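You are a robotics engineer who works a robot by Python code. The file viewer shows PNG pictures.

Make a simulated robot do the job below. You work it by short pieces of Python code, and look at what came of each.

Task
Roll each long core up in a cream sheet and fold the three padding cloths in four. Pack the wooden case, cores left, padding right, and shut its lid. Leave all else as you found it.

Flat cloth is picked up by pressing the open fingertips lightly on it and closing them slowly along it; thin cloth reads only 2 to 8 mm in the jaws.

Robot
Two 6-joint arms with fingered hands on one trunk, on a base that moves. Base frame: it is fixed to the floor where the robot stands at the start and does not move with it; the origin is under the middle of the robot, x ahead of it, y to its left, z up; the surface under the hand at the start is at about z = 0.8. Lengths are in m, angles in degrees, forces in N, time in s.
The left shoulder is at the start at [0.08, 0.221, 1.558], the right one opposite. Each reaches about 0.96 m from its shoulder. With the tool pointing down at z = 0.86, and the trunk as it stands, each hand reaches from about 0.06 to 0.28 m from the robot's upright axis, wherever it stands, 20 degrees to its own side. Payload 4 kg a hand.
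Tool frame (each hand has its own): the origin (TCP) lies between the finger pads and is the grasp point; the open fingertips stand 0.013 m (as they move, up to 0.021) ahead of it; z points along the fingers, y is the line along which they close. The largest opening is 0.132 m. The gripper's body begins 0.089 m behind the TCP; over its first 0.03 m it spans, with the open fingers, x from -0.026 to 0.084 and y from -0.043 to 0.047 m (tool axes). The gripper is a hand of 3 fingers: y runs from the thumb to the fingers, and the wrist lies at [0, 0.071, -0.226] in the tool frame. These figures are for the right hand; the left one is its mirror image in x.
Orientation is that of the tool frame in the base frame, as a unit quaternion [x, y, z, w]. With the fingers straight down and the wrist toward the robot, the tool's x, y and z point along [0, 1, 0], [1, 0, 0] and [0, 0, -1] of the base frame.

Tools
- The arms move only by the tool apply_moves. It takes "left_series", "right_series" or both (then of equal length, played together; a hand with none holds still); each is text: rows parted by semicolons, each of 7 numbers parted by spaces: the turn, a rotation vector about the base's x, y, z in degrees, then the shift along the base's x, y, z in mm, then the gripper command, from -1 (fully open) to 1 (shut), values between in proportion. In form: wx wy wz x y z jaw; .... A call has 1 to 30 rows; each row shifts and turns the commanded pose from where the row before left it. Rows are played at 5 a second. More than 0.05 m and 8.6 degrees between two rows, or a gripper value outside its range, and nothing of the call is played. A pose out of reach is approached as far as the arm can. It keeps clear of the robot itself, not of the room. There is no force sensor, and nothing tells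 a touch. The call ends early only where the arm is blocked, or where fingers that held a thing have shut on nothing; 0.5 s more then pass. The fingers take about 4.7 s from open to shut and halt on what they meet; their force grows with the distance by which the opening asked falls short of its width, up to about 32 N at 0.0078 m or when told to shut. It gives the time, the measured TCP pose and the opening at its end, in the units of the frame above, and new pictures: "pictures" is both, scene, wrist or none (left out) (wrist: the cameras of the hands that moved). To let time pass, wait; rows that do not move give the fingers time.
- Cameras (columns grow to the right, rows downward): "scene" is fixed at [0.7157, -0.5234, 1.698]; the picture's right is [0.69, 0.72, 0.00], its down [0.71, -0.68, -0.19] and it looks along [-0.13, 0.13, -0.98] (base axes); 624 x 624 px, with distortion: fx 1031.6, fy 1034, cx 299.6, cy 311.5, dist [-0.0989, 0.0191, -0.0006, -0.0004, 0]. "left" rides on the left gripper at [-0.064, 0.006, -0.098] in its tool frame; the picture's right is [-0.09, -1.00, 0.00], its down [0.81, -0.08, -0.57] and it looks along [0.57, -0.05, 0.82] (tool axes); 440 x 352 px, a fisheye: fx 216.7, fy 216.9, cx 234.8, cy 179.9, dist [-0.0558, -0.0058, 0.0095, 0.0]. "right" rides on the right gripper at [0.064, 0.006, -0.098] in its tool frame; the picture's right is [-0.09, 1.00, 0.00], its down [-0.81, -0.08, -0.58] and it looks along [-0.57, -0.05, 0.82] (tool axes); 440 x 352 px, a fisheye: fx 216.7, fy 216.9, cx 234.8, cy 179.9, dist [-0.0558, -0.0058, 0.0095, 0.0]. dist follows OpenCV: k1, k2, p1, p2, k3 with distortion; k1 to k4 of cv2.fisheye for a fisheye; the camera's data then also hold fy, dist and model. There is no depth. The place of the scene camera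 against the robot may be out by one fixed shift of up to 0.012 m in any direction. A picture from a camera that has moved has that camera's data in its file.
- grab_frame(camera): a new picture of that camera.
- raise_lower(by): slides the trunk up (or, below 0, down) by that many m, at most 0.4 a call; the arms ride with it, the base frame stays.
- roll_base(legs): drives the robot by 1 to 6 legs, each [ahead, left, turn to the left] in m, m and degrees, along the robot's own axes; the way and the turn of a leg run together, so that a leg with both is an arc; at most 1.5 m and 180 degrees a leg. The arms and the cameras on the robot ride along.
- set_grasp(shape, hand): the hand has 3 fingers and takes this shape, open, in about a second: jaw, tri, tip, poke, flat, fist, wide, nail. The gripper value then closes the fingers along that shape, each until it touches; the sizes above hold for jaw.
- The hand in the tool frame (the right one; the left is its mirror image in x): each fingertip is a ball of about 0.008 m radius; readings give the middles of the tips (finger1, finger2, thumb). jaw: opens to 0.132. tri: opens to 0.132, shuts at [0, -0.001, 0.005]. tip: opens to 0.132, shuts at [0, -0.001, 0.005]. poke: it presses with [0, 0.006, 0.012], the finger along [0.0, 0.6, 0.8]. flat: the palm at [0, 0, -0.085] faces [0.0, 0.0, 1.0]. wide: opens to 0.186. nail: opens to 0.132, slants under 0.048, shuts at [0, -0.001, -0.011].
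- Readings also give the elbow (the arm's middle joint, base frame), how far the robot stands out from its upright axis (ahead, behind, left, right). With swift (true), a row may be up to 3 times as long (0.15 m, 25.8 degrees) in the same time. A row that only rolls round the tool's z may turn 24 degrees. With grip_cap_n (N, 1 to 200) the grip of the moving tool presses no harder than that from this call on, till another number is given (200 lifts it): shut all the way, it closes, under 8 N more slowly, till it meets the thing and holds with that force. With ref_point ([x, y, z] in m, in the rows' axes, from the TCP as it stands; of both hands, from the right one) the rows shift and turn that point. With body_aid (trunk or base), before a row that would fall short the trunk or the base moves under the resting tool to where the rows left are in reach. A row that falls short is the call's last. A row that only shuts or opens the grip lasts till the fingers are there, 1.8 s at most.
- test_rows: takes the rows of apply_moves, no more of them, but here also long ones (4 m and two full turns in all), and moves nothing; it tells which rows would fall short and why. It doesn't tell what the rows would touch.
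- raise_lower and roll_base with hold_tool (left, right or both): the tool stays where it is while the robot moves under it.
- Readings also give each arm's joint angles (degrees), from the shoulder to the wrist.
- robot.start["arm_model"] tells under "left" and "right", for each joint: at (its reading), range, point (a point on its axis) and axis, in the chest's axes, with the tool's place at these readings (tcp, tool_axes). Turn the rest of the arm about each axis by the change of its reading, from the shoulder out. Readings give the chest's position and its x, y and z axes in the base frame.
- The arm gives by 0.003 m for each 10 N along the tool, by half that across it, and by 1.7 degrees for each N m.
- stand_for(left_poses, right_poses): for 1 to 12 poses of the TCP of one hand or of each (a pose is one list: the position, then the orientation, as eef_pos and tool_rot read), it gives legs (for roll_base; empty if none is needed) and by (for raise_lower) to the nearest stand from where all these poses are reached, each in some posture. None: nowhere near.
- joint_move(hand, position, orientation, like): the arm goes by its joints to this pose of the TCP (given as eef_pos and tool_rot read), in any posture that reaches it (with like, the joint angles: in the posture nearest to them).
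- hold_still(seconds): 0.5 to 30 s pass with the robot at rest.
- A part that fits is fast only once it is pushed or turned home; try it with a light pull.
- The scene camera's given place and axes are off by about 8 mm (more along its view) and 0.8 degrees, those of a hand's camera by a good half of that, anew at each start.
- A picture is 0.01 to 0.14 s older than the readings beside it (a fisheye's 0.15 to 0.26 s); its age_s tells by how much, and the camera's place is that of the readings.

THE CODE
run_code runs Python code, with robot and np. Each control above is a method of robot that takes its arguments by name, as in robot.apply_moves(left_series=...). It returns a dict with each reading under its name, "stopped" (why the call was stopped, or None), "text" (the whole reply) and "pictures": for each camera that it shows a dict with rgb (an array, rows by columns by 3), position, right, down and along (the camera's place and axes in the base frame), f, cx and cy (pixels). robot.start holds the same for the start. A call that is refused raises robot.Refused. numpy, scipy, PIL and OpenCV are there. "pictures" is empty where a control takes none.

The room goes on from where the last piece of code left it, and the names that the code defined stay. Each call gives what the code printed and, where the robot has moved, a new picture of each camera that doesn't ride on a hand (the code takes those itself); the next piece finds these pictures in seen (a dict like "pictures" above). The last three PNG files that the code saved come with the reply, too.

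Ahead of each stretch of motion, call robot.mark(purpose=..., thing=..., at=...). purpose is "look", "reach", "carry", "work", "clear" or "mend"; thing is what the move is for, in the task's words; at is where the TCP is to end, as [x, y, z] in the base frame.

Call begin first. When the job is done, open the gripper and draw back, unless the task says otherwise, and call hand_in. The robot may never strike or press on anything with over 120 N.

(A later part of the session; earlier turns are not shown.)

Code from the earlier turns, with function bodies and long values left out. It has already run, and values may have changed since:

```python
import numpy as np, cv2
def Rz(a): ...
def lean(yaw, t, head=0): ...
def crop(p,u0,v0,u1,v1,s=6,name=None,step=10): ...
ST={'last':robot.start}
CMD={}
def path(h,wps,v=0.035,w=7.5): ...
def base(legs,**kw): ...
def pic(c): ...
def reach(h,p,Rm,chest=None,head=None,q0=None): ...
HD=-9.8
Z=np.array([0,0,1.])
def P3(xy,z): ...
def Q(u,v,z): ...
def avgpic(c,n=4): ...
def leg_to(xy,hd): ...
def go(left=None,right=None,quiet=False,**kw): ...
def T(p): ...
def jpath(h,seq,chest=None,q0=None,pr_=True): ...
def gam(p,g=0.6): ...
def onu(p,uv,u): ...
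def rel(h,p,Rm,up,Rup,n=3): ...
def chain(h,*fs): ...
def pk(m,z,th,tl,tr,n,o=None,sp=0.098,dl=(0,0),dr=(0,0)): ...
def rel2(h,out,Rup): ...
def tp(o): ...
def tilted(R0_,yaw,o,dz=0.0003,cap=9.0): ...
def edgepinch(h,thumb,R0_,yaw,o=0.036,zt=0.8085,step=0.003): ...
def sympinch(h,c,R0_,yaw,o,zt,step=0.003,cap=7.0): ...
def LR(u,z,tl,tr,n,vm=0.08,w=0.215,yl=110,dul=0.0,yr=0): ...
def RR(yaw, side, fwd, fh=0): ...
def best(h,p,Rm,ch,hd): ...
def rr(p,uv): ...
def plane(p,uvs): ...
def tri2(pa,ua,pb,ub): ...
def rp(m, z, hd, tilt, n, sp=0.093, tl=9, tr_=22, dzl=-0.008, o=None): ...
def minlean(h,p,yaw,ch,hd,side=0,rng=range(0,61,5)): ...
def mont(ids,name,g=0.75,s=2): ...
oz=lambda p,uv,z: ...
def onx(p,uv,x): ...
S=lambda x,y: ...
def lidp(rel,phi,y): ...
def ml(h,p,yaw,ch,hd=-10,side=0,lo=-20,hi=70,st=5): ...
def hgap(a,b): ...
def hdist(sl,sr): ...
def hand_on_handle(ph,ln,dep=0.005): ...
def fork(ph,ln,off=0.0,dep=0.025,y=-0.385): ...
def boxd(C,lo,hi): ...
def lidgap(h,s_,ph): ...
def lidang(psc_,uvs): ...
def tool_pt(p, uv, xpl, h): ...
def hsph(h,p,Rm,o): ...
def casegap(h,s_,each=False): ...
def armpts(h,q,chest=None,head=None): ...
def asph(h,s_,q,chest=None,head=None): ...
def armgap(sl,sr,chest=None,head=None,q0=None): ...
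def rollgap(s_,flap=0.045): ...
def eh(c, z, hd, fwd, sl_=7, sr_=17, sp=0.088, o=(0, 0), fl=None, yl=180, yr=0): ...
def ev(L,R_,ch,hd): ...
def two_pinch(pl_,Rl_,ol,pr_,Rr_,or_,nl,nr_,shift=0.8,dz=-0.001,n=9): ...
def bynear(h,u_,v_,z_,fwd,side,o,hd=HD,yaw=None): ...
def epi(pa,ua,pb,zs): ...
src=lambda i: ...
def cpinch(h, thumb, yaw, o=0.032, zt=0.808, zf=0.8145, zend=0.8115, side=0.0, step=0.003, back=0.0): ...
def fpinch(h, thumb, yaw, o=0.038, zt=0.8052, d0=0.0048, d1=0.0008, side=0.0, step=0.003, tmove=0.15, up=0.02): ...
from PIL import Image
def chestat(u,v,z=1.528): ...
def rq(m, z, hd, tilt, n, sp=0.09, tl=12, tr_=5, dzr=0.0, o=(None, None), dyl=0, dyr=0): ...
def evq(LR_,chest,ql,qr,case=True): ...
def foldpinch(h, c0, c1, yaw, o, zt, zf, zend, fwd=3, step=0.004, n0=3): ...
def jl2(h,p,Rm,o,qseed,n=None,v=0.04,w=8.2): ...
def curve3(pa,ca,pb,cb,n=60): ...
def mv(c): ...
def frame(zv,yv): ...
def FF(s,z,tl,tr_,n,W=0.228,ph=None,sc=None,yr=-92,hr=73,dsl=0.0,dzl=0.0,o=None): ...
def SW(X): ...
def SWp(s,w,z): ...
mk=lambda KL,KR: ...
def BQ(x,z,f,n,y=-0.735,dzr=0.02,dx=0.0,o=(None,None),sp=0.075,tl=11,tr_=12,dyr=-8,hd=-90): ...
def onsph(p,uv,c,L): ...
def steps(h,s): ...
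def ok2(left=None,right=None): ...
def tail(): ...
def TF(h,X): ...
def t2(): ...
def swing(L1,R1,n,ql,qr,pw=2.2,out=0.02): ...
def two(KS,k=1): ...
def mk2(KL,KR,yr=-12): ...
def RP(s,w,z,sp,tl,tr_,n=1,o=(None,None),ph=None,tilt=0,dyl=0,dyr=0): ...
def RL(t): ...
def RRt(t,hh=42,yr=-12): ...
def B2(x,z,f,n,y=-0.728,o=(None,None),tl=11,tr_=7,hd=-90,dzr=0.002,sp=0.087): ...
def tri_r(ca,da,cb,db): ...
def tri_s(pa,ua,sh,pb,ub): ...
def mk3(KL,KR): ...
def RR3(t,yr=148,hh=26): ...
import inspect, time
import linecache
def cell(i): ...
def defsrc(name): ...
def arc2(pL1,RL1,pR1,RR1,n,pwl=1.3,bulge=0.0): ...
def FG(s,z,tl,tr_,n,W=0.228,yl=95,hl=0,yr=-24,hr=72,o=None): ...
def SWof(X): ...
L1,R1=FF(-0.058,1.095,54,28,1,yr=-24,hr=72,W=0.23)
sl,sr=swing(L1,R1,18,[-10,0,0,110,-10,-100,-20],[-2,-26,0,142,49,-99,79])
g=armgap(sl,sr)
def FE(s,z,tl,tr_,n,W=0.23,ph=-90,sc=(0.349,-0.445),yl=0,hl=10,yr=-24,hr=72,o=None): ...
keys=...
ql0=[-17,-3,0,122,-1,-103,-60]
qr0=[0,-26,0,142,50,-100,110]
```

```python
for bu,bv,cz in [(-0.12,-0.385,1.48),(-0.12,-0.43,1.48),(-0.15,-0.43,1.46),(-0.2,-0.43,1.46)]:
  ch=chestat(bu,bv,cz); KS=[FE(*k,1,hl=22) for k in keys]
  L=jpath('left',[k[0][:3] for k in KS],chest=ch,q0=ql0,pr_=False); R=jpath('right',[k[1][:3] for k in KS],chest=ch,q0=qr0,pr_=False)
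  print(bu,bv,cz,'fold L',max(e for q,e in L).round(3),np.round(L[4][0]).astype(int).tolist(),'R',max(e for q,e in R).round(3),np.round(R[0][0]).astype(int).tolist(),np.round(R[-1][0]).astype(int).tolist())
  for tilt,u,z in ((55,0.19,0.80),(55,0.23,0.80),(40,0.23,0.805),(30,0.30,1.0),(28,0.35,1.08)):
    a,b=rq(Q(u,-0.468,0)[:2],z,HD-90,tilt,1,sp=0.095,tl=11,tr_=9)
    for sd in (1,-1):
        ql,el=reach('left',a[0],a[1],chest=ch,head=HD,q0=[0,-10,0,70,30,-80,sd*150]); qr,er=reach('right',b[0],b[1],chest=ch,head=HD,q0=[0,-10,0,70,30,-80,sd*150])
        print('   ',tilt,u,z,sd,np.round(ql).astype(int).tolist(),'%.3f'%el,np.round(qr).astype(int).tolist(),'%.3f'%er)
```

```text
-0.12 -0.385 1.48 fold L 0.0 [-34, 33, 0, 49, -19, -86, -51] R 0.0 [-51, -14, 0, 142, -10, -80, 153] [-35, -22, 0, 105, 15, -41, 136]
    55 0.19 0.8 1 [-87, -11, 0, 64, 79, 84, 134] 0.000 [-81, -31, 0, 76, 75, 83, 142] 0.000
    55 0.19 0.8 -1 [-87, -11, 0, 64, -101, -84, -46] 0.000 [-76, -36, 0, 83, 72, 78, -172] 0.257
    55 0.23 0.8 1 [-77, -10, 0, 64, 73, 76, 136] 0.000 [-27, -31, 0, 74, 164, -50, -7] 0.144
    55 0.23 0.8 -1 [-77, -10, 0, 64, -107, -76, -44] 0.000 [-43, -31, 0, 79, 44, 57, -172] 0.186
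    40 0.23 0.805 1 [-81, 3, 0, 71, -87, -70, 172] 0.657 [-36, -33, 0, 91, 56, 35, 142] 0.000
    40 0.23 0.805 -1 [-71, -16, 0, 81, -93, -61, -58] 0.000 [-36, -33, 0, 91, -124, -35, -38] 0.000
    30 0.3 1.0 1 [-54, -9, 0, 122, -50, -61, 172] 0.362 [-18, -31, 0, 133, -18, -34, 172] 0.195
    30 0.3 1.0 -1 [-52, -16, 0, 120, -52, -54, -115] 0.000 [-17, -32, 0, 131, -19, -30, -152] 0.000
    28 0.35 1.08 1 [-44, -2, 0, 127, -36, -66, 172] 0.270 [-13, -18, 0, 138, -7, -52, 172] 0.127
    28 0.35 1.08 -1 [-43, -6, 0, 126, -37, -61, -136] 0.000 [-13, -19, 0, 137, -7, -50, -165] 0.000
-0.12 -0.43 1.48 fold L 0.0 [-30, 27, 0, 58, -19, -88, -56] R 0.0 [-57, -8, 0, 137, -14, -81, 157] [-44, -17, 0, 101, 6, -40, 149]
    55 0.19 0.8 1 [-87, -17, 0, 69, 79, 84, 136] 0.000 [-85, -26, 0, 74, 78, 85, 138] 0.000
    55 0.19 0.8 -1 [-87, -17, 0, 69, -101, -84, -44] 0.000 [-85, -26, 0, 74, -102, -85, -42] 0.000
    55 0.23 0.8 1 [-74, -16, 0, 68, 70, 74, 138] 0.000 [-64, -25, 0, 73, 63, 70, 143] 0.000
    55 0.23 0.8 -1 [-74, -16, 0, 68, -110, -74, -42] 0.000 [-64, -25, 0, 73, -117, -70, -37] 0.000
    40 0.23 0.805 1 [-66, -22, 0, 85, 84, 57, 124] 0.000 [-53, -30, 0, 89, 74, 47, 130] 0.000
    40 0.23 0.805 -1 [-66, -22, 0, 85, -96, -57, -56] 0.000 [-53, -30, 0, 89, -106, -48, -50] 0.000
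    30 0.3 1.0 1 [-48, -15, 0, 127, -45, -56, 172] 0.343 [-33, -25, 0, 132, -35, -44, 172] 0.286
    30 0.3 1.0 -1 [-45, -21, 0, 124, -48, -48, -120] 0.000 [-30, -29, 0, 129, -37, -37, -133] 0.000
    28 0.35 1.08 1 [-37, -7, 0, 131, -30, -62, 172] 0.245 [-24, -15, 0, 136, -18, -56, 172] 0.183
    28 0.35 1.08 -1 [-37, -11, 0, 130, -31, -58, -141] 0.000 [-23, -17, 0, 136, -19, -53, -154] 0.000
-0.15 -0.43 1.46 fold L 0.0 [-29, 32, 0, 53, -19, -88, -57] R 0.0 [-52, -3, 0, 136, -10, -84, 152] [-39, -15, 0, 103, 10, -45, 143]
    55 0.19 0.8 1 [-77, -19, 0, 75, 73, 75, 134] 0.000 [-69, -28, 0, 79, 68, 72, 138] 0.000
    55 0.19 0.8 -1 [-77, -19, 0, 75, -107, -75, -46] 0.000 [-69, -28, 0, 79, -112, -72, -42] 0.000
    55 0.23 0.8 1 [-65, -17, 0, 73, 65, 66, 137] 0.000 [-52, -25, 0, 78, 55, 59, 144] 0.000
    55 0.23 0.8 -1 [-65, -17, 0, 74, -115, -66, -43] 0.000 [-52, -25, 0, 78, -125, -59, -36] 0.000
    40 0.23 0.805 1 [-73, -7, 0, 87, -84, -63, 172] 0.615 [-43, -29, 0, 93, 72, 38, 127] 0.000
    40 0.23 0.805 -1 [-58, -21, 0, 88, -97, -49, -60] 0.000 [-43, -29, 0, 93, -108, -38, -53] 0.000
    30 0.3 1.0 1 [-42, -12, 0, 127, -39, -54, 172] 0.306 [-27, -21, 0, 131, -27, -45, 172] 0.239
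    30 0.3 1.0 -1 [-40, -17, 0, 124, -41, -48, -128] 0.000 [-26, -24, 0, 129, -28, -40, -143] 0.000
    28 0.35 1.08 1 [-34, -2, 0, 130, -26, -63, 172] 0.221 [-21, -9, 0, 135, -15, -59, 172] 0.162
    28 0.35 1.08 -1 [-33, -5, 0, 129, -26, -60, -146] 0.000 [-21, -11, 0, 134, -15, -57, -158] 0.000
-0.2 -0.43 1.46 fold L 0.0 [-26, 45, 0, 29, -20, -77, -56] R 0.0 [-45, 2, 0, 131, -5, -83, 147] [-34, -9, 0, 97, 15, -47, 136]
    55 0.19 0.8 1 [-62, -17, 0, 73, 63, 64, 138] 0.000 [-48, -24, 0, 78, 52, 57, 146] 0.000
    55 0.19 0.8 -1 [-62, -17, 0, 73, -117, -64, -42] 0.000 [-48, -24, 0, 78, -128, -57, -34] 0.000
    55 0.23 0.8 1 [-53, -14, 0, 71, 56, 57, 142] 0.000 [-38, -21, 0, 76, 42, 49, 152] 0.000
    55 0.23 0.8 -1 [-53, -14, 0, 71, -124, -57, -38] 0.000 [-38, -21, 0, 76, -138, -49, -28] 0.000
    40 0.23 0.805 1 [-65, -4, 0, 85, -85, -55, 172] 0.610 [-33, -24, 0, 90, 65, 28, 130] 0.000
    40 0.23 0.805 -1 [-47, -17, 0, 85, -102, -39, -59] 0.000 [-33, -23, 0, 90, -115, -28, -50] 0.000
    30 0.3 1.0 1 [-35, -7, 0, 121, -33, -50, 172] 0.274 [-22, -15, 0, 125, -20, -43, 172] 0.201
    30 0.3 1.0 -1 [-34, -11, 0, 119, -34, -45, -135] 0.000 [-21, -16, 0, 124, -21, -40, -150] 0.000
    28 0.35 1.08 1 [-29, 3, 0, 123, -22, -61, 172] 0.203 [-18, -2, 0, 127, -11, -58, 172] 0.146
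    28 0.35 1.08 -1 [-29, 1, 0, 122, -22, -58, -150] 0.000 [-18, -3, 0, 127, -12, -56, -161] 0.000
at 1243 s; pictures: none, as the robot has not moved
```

```python
ch=chestat(-0.115,-0.435,1.528); KS=[FE(*k,1,hl=22) for k in keys]
L=jpath('left',[k[0][:3] for k in KS],chest=ch,q0=ql0); R=jpath('right',[k[1][:3] for k in KS],chest=ch,q0=qr0)
for tilt,u,z in ((55,0.19,0.80),(55,0.23,0.80),(60,0.19,0.785)):
    a,b=rq(Q(u,-0.468,0)[:2],z,HD-90,tilt,1,sp=0.095,tl=11,tr_=9)
    ql,el=reach('left',a[0],a[1],chest=ch,head=HD,q0=[-70,-16,0,68,-110,-74,-42]); qr,er=reach('right',b[0],b[1],chest=ch,head=HD,q0=[-64,-25,0,73,-117,-70,-37])
    print('   ',tilt,u,z,np.round(ql).astype(int).tolist(),'%.3f'%el,np.round(qr).astype(int).tolist(),'%.3f'%er)
robot.mark(purpose='carry',thing='green padding cloth',at=(CMD['left'][0]+Q(-0.115,-0.05,0)-Q(0,0,0)).tolist())
r=base([leg_to(Q(-0.115,-0.435,0),HD)])
print(T(P3(r['robot x, y, heading'][:2],0)),T(CMD['left'][0]),T(CMD['right'][0]))
```

```text
[ 0.464 -0.385  1.095] [-7, 10, 0, 106, 7, -96, -75] 0.000
[ 0.464 -0.42   1.046] [-16, 13, 0, 97, -5, -97, -70] 0.000
[ 0.464 -0.48   0.99 ] [-26, 19, 0, 82, -14, -96, -62] 0.000
[ 0.464 -0.541  0.92 ] [-33, 29, 0, 56, -18, -87, -52] 0.000
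[ 0.464 -0.5    0.868] [-30, 29, 0, 47, -20, -79, -53] 0.000
[ 0.464 -0.425  0.824] [-24, 28, 0, 41, -23, -73, -56] 0.000
[ 0.234 -0.385  1.095] [-59, -12, 0, 131, -16, -72, 161] 0.000
[ 0.234 -0.42   1.046] [-53, -19, 0, 129, -11, -63, 158] 0.000
[ 0.234 -0.48   0.99 ] [-41, -27, 0, 126, 1, -51, 146] 0.000
[ 0.234 -0.541  0.92 ] [-25, -31, 0, 117, 20, -43, 121] 0.000
[ 0.234 -0.5    0.868] [-34, -25, 0, 105, 14, -36, 132] 0.000
[ 0.234 -0.425  0.824] [-45, -15, 0, 92, 5, -32, 150] 0.000
    55 0.19 0.8 [-89, -11, 0, 51, -101, -87, -34] 0.000 [-88, -18, 0, 57, -100, -89, -33] 0.000
    55 0.23 0.8 [-75, -10, 0, 51, -111, -79, -32] 0.000 [-68, -17, 0, 56, -117, -76, -29] 0.000
    60 0.19 0.785 [-90, -1, 0, 30, -102, -95, -23] 0.000 [-91, -10, 0, 39, -100, -96, -24] 0.000
t 1245.2 stopped None base [-0.1879, -0.4141, -10.1] chest z 1.5282
left [ 0.3371 -0.4566  1.0935] err mm [0. 0. 0.] ang 0.0 open 0.0028 q [-17, -3, 0, 122, -1, -103, -29]
right [ 0.1426 -0.5816  1.0923] err mm [0. 0. 0.] ang 0.0 open 0.003 q [0, -26, 0, 142, 50, -100, 78]
[-0.11467439 -0.44003978  0.        ] [ 0.40989866 -0.39255962  1.0935    ] [ 0.23951301 -0.54884136  1.0923    ]
at 1246 s; pictures: scene
```

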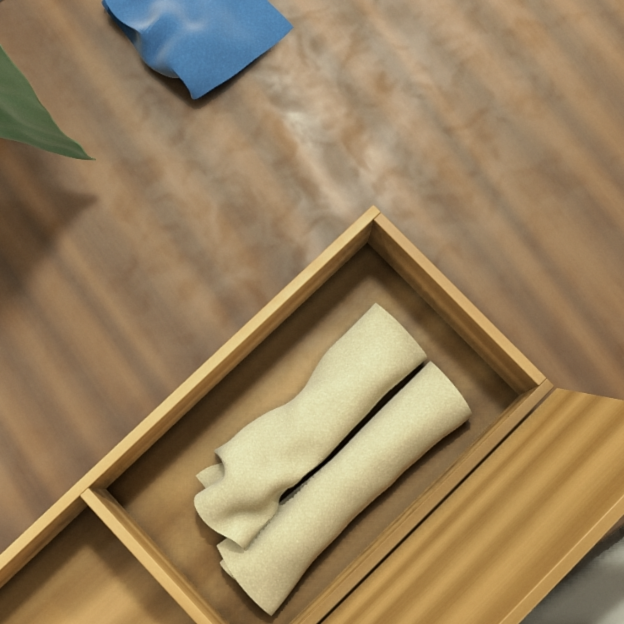

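```python
print(CMD['left'][2],CMD['right'][2])
PH=-90; SC=(0.349,-0.445); C_=Q(*SC,0); a_=Rz(HD+PH)@np.array([1,0,0.]); w_=Rz(HD+PH+90)@np.array([1,0,0.])
KS=[FE(-0.06,1.095,54,28,3,W=0.232,ph=-62,sc=(0.345,-0.495),hl=14,yr=-22),FE(-0.06,1.095,53,28,3,W=0.234,ph=-76,sc=(0.35,-0.468),hl=18,yr=-20),FE(-0.06,1.092,52,28,4,W=0.236,hl=22,yr=-18)]
sl,sr=two(KS); print([round(float(np.linalg.norm(a[0]-b[0])),3) for a,b in zip(sl,sr)])
g=armgap(sl,sr); print(g.min())
robot.mark(purpose='work',thing='green padding cloth',at=KS[-1][0][0].tolist())
if ok2(sl,sr) and g.min()>0.012 and CMD['left'][2]==0 and CMD['right'][2]==0:
    r=go(sl,sr); robot.hold_still(seconds=1.5)
    pl=avgpic('left',2); pr=avgpic('right',2); ps=pic('scene')
    Image.fromarray(np.hstack([gam(pl)['rgb'],gam(pr)['rgb']])).resize((1760,704),Image.LANCZOS).save('b.png')
```

```text
0.0 0.0
[0.23, 0.23, 0.231, 0.231, 0.232, 0.233, 0.233, 0.233, 0.234, 0.236]
0.033
10 rows: every row is in reach
left fingertips at the last pose, as now bent (base frame): [[0.381, -0.464, 1.092], [0.404, -0.465, 1.099], [0.395, -0.457, 1.089]]
right fingertips at the last pose, as now bent (base frame): [[0.169, -0.429, 1.095], [0.15, -0.419, 1.083], [0.164, -0.414, 1.091]]
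t 1249.7 stopped None base [-0.1879, -0.4141, -10.1] chest z 1.5282
left [ 0.3933 -0.4582  1.0921] err mm [-1.4  0.7  0.1] ang 0.2 open 0.0026 q [-7, 10, 0, 107, 5, -97, -75]
right [ 0.1612 -0.4179  1.092 ] err mm [-0.9  0.8  0. ] ang 0.2 open 0.0031 q [-60, -12, 0, 132, -13, -74, 156]
at 1254 s; pictures: scene, b.png
```

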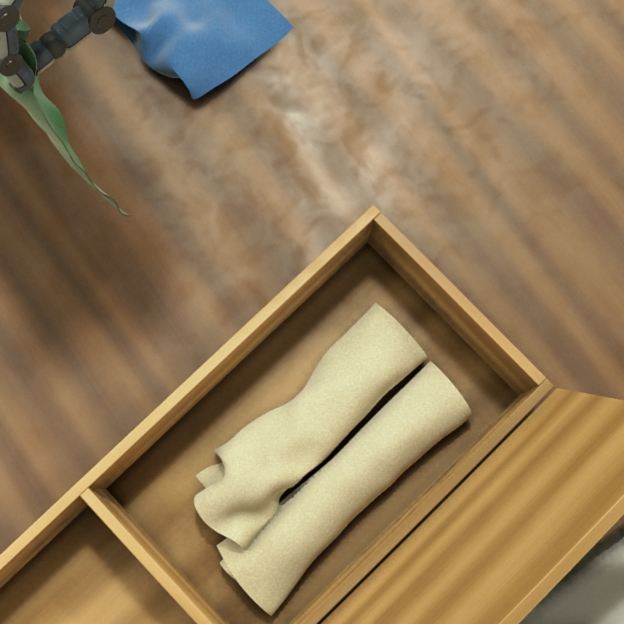

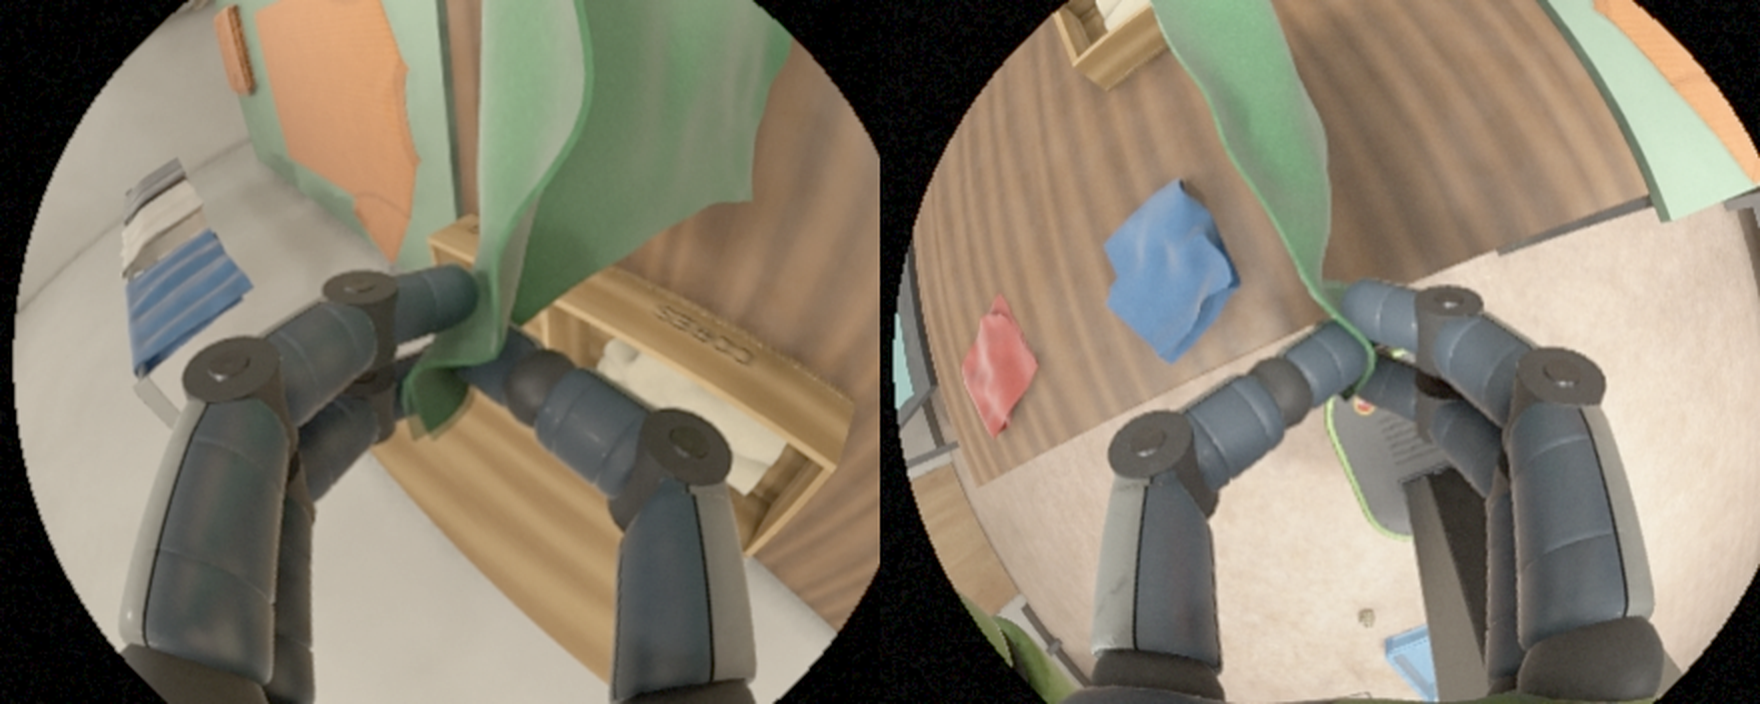

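```python
crop(gam(pr,.6),100,100,340,220,5,'a.png',step=20)
for uv in [(50,242),(120,208),(200,167),(270,138),(308,125.5),(380,98)]: print(uv,T(oz(pr,uv,0.801)).round(3))
X,e=tri2(ps,(129,215),pl,(376,100)); print('BL',T(X).round(3),e)
```

```text
(50, 242) [0.238 0.287 0.801]
(120, 208) [ 0.236 -0.091  0.801]
(200, 167) [ 0.245 -0.304  0.801]
(270, 138) [ 0.244 -0.448  0.801]
(308, 125.5) [ 0.24  -0.529  0.801]
(380, 98) [ 0.244 -0.737  0.801]
BL [ 0.504 -0.377  0.836] 0.0013196896836888878
at 1254 s; pictures: a.png
```

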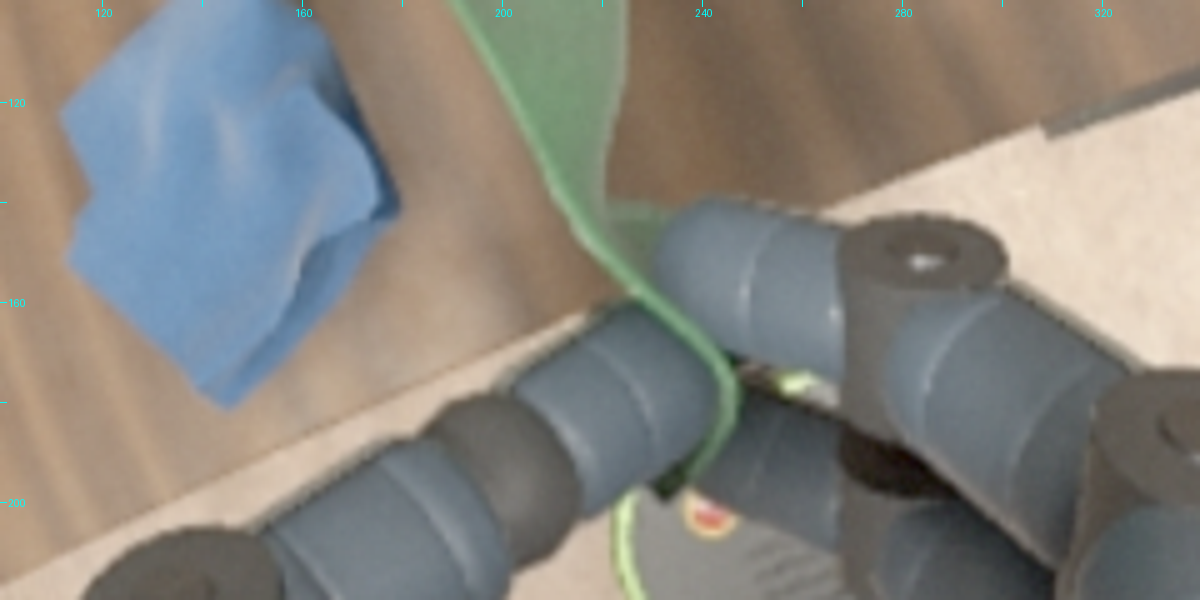

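```python
def FH(s,z,tl,tr_,n,W=0.236,uc=0.341,dzl=-0.011,dsl=0.0,hl=22,yl=0,yr=-20,hr=72,o=None,vc=-0.445):
    L,R=FE(s,z,tl,tr_,n,W=W,sc=(uc,vc),hl=hl,yl=yl,yr=yr,hr=hr,o=o)
    return (L[0]+dzl*Z+dsl*a_,)+L[1:],R
KS=[FH(-0.058,1.085,50,28,3),FH(-0.062,1.068,48,28,3),FH(-0.022,1.046,42,26,3),FH(0.038,0.99,32,24,4,dzl=-0.008),FH(0.092,0.94,26,22,4,dzl=-0.006)]
sl,sr=two(KS); g=armgap(sl,sr); print(g.min())
if ok2(sl,sr) and g.min()>0.012:
    r=go(sl,sr); robot.hold_still(seconds=0.6)
    pl=avgpic('left',2); pr=avgpic('right',2); ps=pic('scene')
    Image.fromarray(np.hstack([gam(pl)['rgb'],gam(pr)['rgb']])).resize((1760,704),Image.LANCZOS).save('b.png')
```

```text
0.028
17 rows: every row is in reach
left fingertips at the last pose, as now bent (base frame): [[0.348, -0.611, 0.932], [0.371, -0.615, 0.937], [0.361, -0.604, 0.932]]
right fingertips at the last pose, as now bent (base frame): [[0.135, -0.578, 0.941], [0.116, -0.567, 0.932], [0.13, -0.562, 0.94]]
t 1263.2 stopped None base [-0.1879, -0.4141, -10.2] chest z 1.5282
left [ 0.3594 -0.6079  0.9351] err mm [-1.5 -0.6  1.1] ang 0.2 open 0.0026 q [-33, 25, 0, 65, -18, -91, -54]
right [ 0.1271 -0.5669  0.9403] err mm [-1.2  0.2  0.3] ang 0.5 open 0.003 q [-29, -33, 0, 122, 17, -46, 124]
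at 1267 s; pictures: scene, b.png
```

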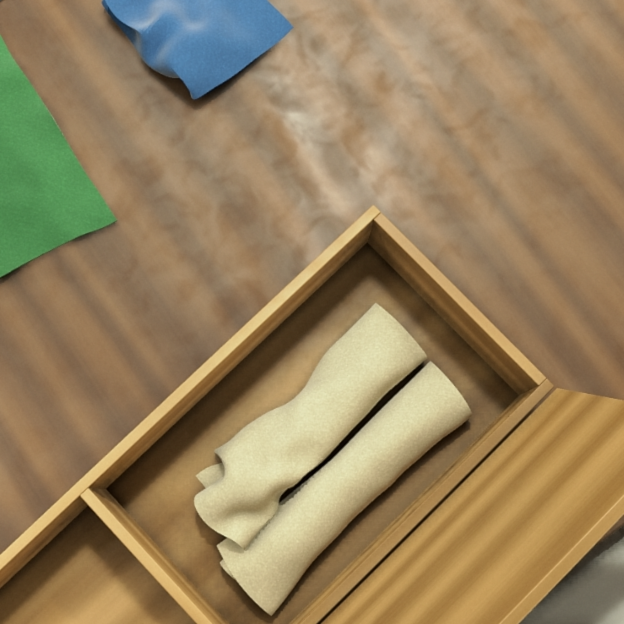

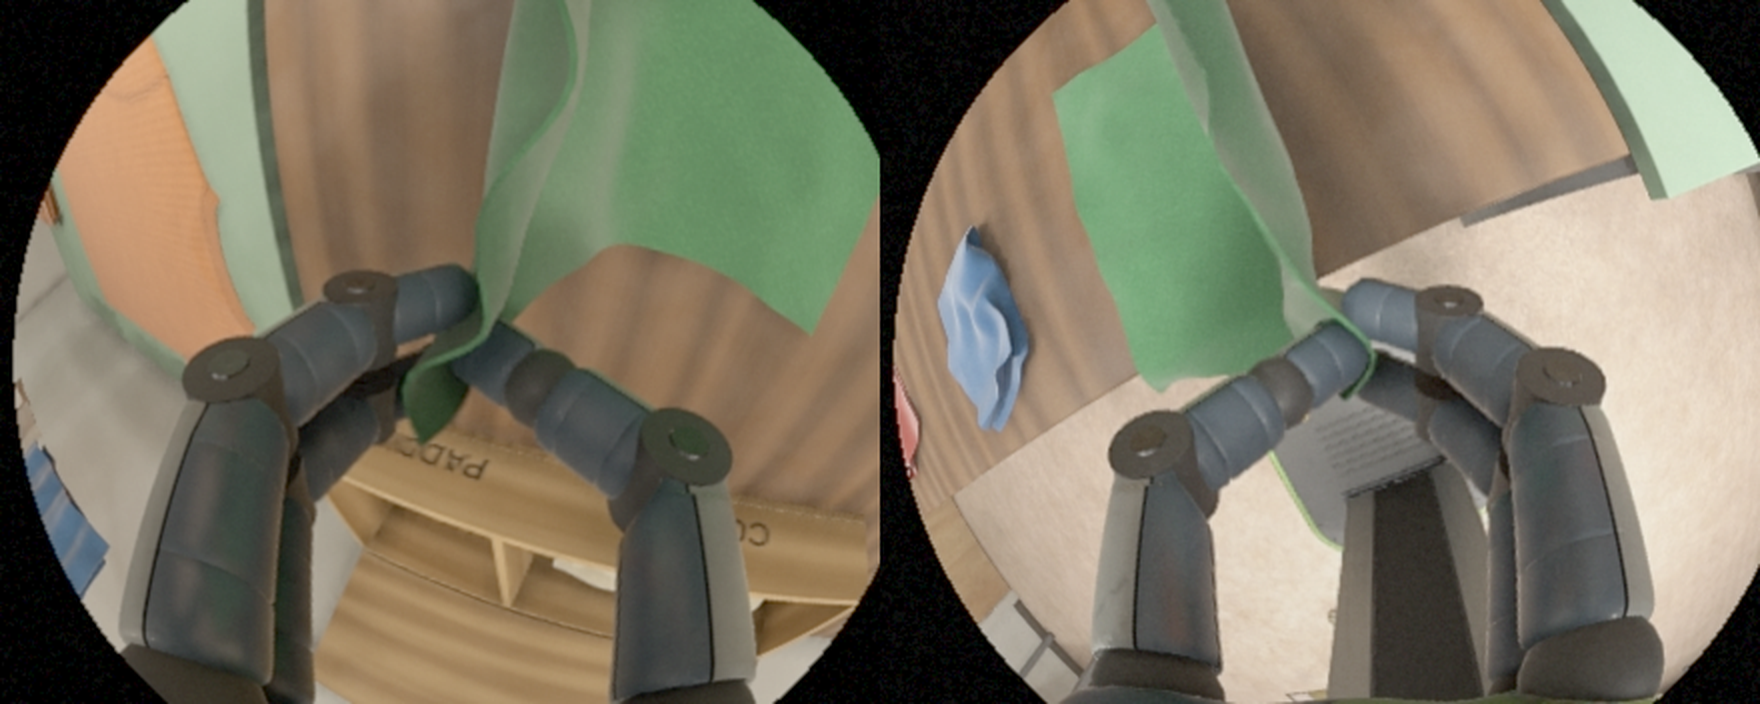

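```python
crop(gam(pr,.6),110,150,230,215,9,'a.png',step=10)
print('BL scene',T(oz(ps,(116,220),0.803)).round(3),'left',T(oz(pl,(405,167),0.803)).round(3),'right',T(oz(pr,(86.5,47),0.803)).round(3))
for uv in [(100,115),(118,160),(129,186)]: print('edge',T(oz(pr,uv,0.803)).round(3))
print('edge scene',T(oz(ps,(0,38),0.803)).round(3),'side',T(oz(ps,(0,277),0.803)).round(3), T(oz(pl,(330,126),0.803)).round(3))
for z in (0.803,0.795,0.785): print('BR',T(oz(pr,(139,196),z)).round(3),T(oz(pr,(170,188),z)).round(3))
```

```text
BL scene [ 0.492 -0.39   0.803] left [ 0.485 -0.382  0.803] right [ 0.49  -0.389  0.803]
edge [ 0.357 -0.38   0.803]
edge [ 0.283 -0.381  0.803]
edge [ 0.244 -0.38   0.803]
edge scene [ 0.279 -0.388  0.803] side [ 0.478 -0.505  0.803] [ 0.475 -0.487  0.803]
BR [ 0.225 -0.388  0.803] [ 0.216 -0.436  0.803]
BR [ 0.225 -0.382  0.795] [ 0.216 -0.433  0.795]
BR [ 0.224 -0.376  0.785] [ 0.215 -0.428  0.785]
at 1267 s; pictures: a.png
```

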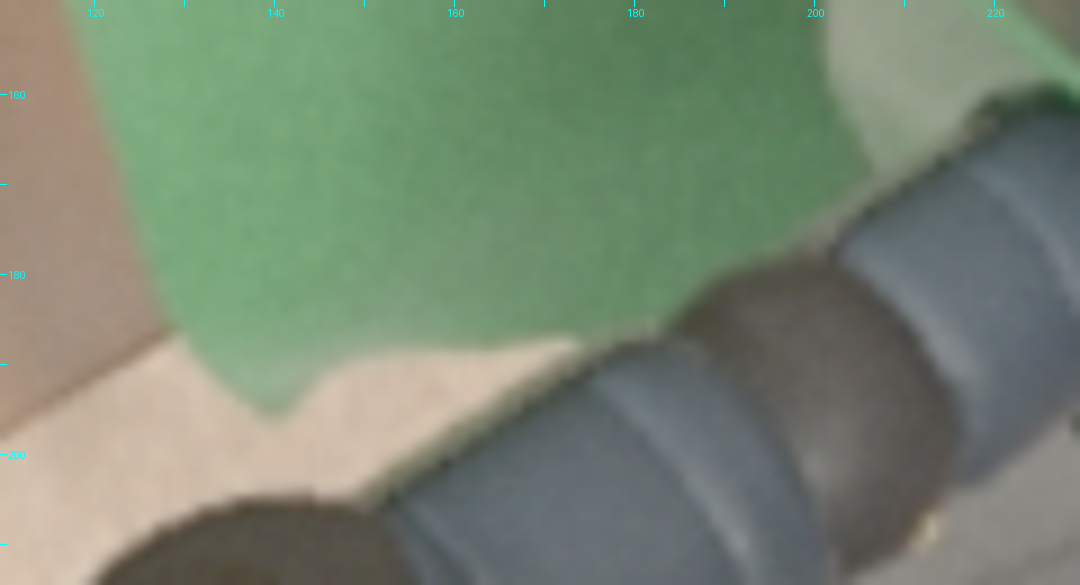

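```python
KS=[FH(0.086,0.915,26,22,2,dzl=-0.003,uc=0.343),FH(0.075,0.892,25,21,2,dzl=0,uc=0.345),FH(0.041,0.868,24,20,3,dzl=0,dsl=0.003,uc=0.347,W=0.235),FH(0.005,0.845,23,19,3,dzl=0,dsl=0.006,uc=0.349,W=0.234),FH(-0.016,0.83,22,18,3,dzl=0,dsl=0.008,uc=0.349,W=0.234)]
sl,sr=two(KS); g=armgap(sl,sr); print(g.min())
if ok2(sl,sr) and g.min()>0.012:
    r=go(sl,sr); robot.hold_still(seconds=0.6)
    pl=avgpic('left',2); pr=avgpic('right',2); ps=pic('scene')
    Image.fromarray(np.hstack([gam(pl)['rgb'],gam(pr)['rgb']])).resize((1760,704),Image.LANCZOS).save('b.png')
```

```text
0.08
13 rows: every row is in reach
left fingertips at the last pose, as now bent (base frame): [[0.371, -0.513, 0.828], [0.395, -0.518, 0.831], [0.385, -0.507, 0.829]]
right fingertips at the last pose, as now bent (base frame): [[0.163, -0.473, 0.83], [0.143, -0.462, 0.823], [0.157, -0.457, 0.829]]
t 1274.5 stopped None base [-0.1879, -0.4141, -10.2] chest z 1.5282
left [ 0.3846 -0.509   0.8305] err mm [-0.2  0.9  0.5] ang 0.4 open 0.0026 q [-24, 25, 0, 48, -22, -75, -57]
right [ 0.1549 -0.4612  0.8306] err mm [-0.7  1.   0.6] ang 0.2 open 0.003 q [-47, -17, 0, 94, 3, -34, 148]
at 1277 s; pictures: scene, b.png
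```

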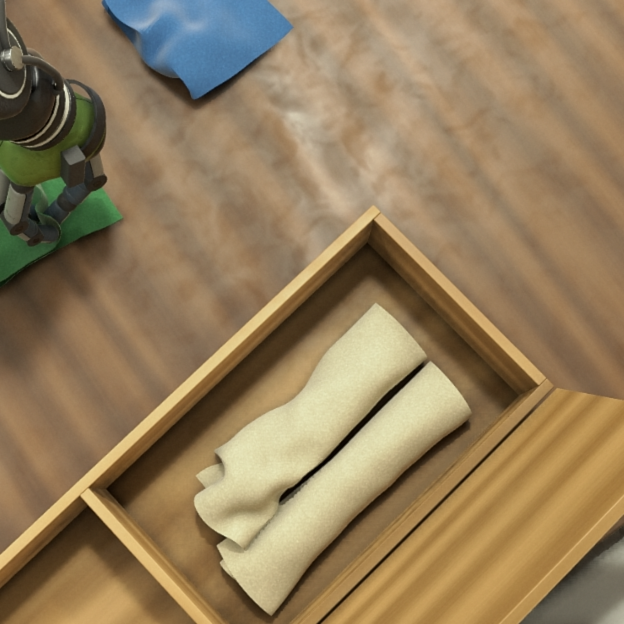

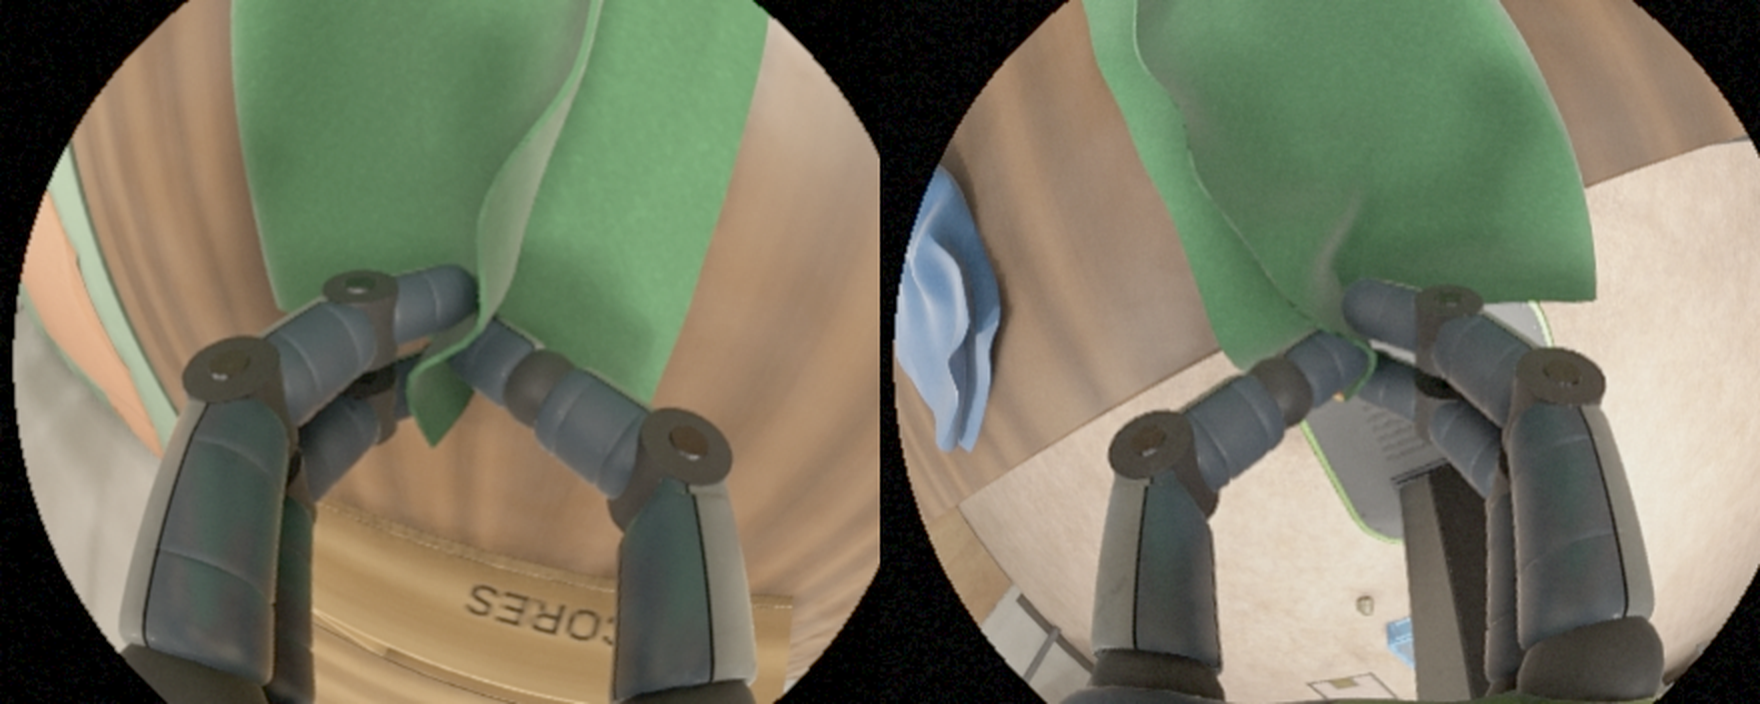

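```python
print('BL scene',T(oz(ps,(123,217),0.803)).round(3))
for uv in [(327,200),(350,130),(375,50)]: print('L edge',T(oz(pl,uv,0.803)).round(3))
for uv in [(139,152),(120,80),(115,20)]: print('L crease',T(oz(pl,uv,0.808)).round(3))
for uv in [(171,175),(150,120),(120,55)]: print('R edge',T(oz(pr,uv,0.803)).round(3))
for uv in [(357,150),(352,92),(330,40)]: print('R crease',T(oz(pr,uv,0.808)).round(3))
print('table edge',T(oz(pr,(353,94),0.801)).round(3),T(oz(pr,(171,175),0.801)).round(3)); print(T(CMD['left'][0]),T(CMD['right'][0]))
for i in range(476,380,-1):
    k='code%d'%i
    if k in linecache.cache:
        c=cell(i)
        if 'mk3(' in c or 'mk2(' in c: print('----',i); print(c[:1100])
```

```text
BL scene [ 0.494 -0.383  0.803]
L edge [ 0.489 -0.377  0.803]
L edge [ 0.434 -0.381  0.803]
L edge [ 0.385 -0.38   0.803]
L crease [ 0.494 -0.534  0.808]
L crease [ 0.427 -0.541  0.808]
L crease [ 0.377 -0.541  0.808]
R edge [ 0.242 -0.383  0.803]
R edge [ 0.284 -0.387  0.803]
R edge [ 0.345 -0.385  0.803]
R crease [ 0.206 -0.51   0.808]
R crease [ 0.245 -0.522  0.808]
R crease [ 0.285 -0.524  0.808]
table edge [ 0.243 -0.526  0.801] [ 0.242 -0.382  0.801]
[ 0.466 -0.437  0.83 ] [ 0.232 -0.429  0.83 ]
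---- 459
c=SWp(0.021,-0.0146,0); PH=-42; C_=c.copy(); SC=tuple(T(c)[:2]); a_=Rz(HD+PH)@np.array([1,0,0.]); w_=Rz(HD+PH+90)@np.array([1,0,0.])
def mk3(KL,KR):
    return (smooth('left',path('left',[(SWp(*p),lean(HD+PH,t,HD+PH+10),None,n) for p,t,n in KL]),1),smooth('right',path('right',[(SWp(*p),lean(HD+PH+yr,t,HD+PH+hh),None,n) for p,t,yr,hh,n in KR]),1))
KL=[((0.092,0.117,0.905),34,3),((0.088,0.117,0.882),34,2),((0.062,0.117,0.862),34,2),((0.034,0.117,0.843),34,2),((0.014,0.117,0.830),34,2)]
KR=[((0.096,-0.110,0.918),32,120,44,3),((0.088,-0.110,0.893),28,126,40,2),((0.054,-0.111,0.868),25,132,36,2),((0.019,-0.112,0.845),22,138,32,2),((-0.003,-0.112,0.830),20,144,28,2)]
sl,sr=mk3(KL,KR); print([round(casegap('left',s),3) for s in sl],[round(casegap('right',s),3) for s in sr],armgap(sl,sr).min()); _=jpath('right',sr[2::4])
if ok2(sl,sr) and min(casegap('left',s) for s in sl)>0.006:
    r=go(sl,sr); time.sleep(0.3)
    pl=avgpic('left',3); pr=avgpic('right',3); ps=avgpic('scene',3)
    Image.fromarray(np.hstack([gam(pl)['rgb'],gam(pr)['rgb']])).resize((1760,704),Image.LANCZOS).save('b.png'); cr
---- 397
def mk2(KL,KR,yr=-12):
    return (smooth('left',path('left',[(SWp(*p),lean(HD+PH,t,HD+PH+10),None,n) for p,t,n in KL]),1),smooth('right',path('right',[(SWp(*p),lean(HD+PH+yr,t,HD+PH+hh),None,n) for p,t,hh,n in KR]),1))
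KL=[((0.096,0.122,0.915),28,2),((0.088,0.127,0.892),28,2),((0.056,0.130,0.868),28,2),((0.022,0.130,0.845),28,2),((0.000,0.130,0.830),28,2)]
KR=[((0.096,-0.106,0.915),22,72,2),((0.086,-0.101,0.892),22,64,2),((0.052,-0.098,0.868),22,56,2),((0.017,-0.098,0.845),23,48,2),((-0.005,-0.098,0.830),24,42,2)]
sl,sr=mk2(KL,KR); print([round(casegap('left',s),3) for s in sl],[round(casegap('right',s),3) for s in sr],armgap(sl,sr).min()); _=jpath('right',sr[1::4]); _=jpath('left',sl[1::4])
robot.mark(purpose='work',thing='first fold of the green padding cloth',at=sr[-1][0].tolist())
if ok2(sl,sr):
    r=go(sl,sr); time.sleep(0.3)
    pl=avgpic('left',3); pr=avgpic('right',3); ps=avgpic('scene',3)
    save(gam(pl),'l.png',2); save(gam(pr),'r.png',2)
at 1277 s; pictures: none, as the robot has not moved
```

```python
def RLe(t,hh=22,yl=0): return lean(HD+PH+yl,t,HD+PH+hh)
def RRe(t,hh=50,yr=-20): return lean(HD+PH+yr,t,HD+PH+hh)
def release1(vl,vr,ul,ur):
    sl=path('left',[(Q(ul,vl,0.824),RLe(23),0.0,3),(None,None,0.010,1),(Q(ul,vl+0.016,0.825),RLe(17),0.026,4),(Q(ul,vl+0.058,0.825),RLe(12),0.028,5),(Q(ul-0.003,vl+0.075,0.85),None,None,2),(Q(ul-0.03,vl+0.07,0.895),RLe(12,22,-12),0.035,2)])
    sr=path('right',[(Q(ur,vr,0.824),RRe(20,56),0.0,3),(None,None,0.008,1),(Q(ur,vr+0.014,0.825),RRe(16,46,-16),0.026,4),(Q(ur,vr+0.05,0.825),RRe(12,40,-12),0.028,5),(Q(ur-0.003,vr+0.062,0.85),None,None,2),(Q(ur-0.01,vr+0.03,0.895),RRe(12,60,0),0.035,2)])
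    return sl,sr
sl,sr=release1(-0.416,-0.410,0.467,0.233)
print(min(casegap('left',s) for s in sl),min(casegap('right',s) for s in sr),armgap(sl,sr).min())
robot.mark(purpose='clear',thing='green padding cloth',at=sr[-1][0].tolist())
if ok2(sl,sr):
    r=go(sl,sr); time.sleep(0.3)
    pl=avgpic('left',3); pr=avgpic('right',3); ps=avgpic('scene',2)
    Image.fromarray(np.hstack([gam(pl)['rgb'],gam(pr)['rgb']])).resize((1760,704),Image.LANCZOS).save('b.png')
```

```text
0.005172735797870254 0.006981145986892923 0.001
17 rows: every row is in reach
left fingertips at the last pose, as now bent (base frame): [[0.358, -0.416, 0.892], [0.38, -0.426, 0.895], [0.372, -0.413, 0.894]]
right fingertips at the last pose, as now bent (base frame): [[0.165, -0.42, 0.894], [0.142, -0.416, 0.89], [0.155, -0.407, 0.894]]
t 1281.6 stopped None base [-0.1879, -0.4141, -10.1] chest z 1.5282
left [ 0.3703 -0.4149  0.8959] err mm [-1.4  0.4  0.9] ang 0.3 open 0.0331 q [-19, 12, 0, 77, -31, -88, -79]
right [ 0.1535 -0.4115  0.8952] err mm [-1.6  0.9  0.2] ang 0.3 open 0.0338 q [-48, -10, 0, 102, 18, -61, 129]
at 1282 s; pictures: scene, b.png
```

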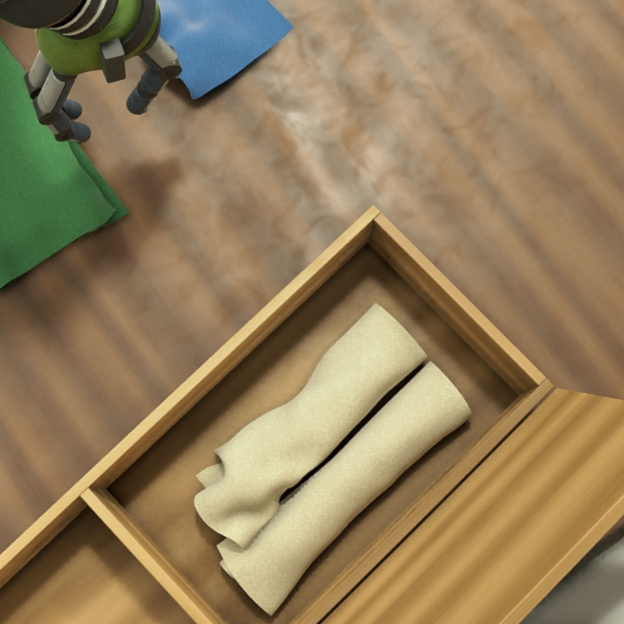

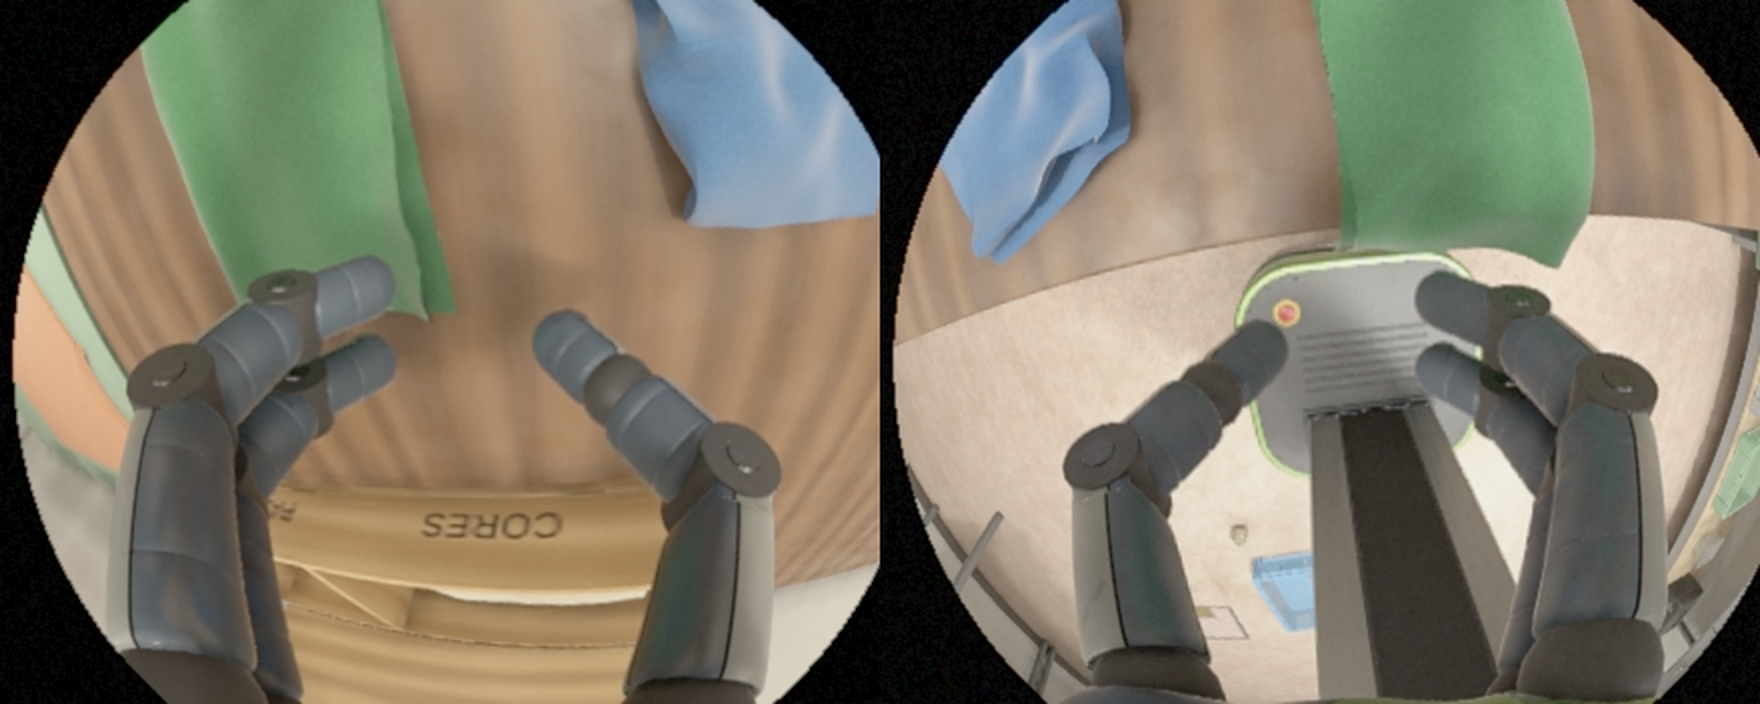

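```python
crop(gam(pr,.6),210,80,380,150,7,'a.png',step=10)
for nm,uv in [('open corner',(232,124)),('mid',(270,124)),('mid2',(300,124)),('closed',(339,133)),('crease@edge',(354,107)),('edge L',(225,114)),('edge R',(375,108))]:
    print(nm,[T(oz(pr,uv,z)).round(3).tolist() for z in (0.804,0.795)])
print('far top',T(oz(pl,(214,160),0.806)).round(3),'far bottom',T(oz(pl,(227,156),0.803)).round(3),T(oz(ps,(129,212),0.803)).round(3))
print(np.round(armgap(sl,sr,q0={'left':[-24,25,0,48,-22,-75,-57],'right':[-47,-17,0,94,3,-34,148]}),3))
```

```text
open corner [[0.232, -0.386, 0.804], [0.231, -0.387, 0.795]]
mid [[0.229, -0.422, 0.804], [0.227, -0.425, 0.795]]
mid2 [[0.227, -0.453, 0.804], [0.225, -0.457, 0.795]]
closed [[0.215, -0.501, 0.804], [0.213, -0.506, 0.795]]
crease@edge [[0.244, -0.522, 0.804], [0.243, -0.528, 0.795]]
edge L [[0.243, -0.381, 0.804], [0.242, -0.381, 0.795]]
edge R [[0.244, -0.556, 0.804], [0.243, -0.564, 0.795]]
far top [ 0.49  -0.393  0.806] far bottom [ 0.487 -0.379  0.803] [ 0.493 -0.376  0.803]
[0.076 0.068 0.061 0.061 0.056 0.051 0.046 0.041 0.037 0.033 0.029 0.026
 0.022 0.011 0.002 0.005 0.01 ]
at 1282 s; pictures: a.png
```

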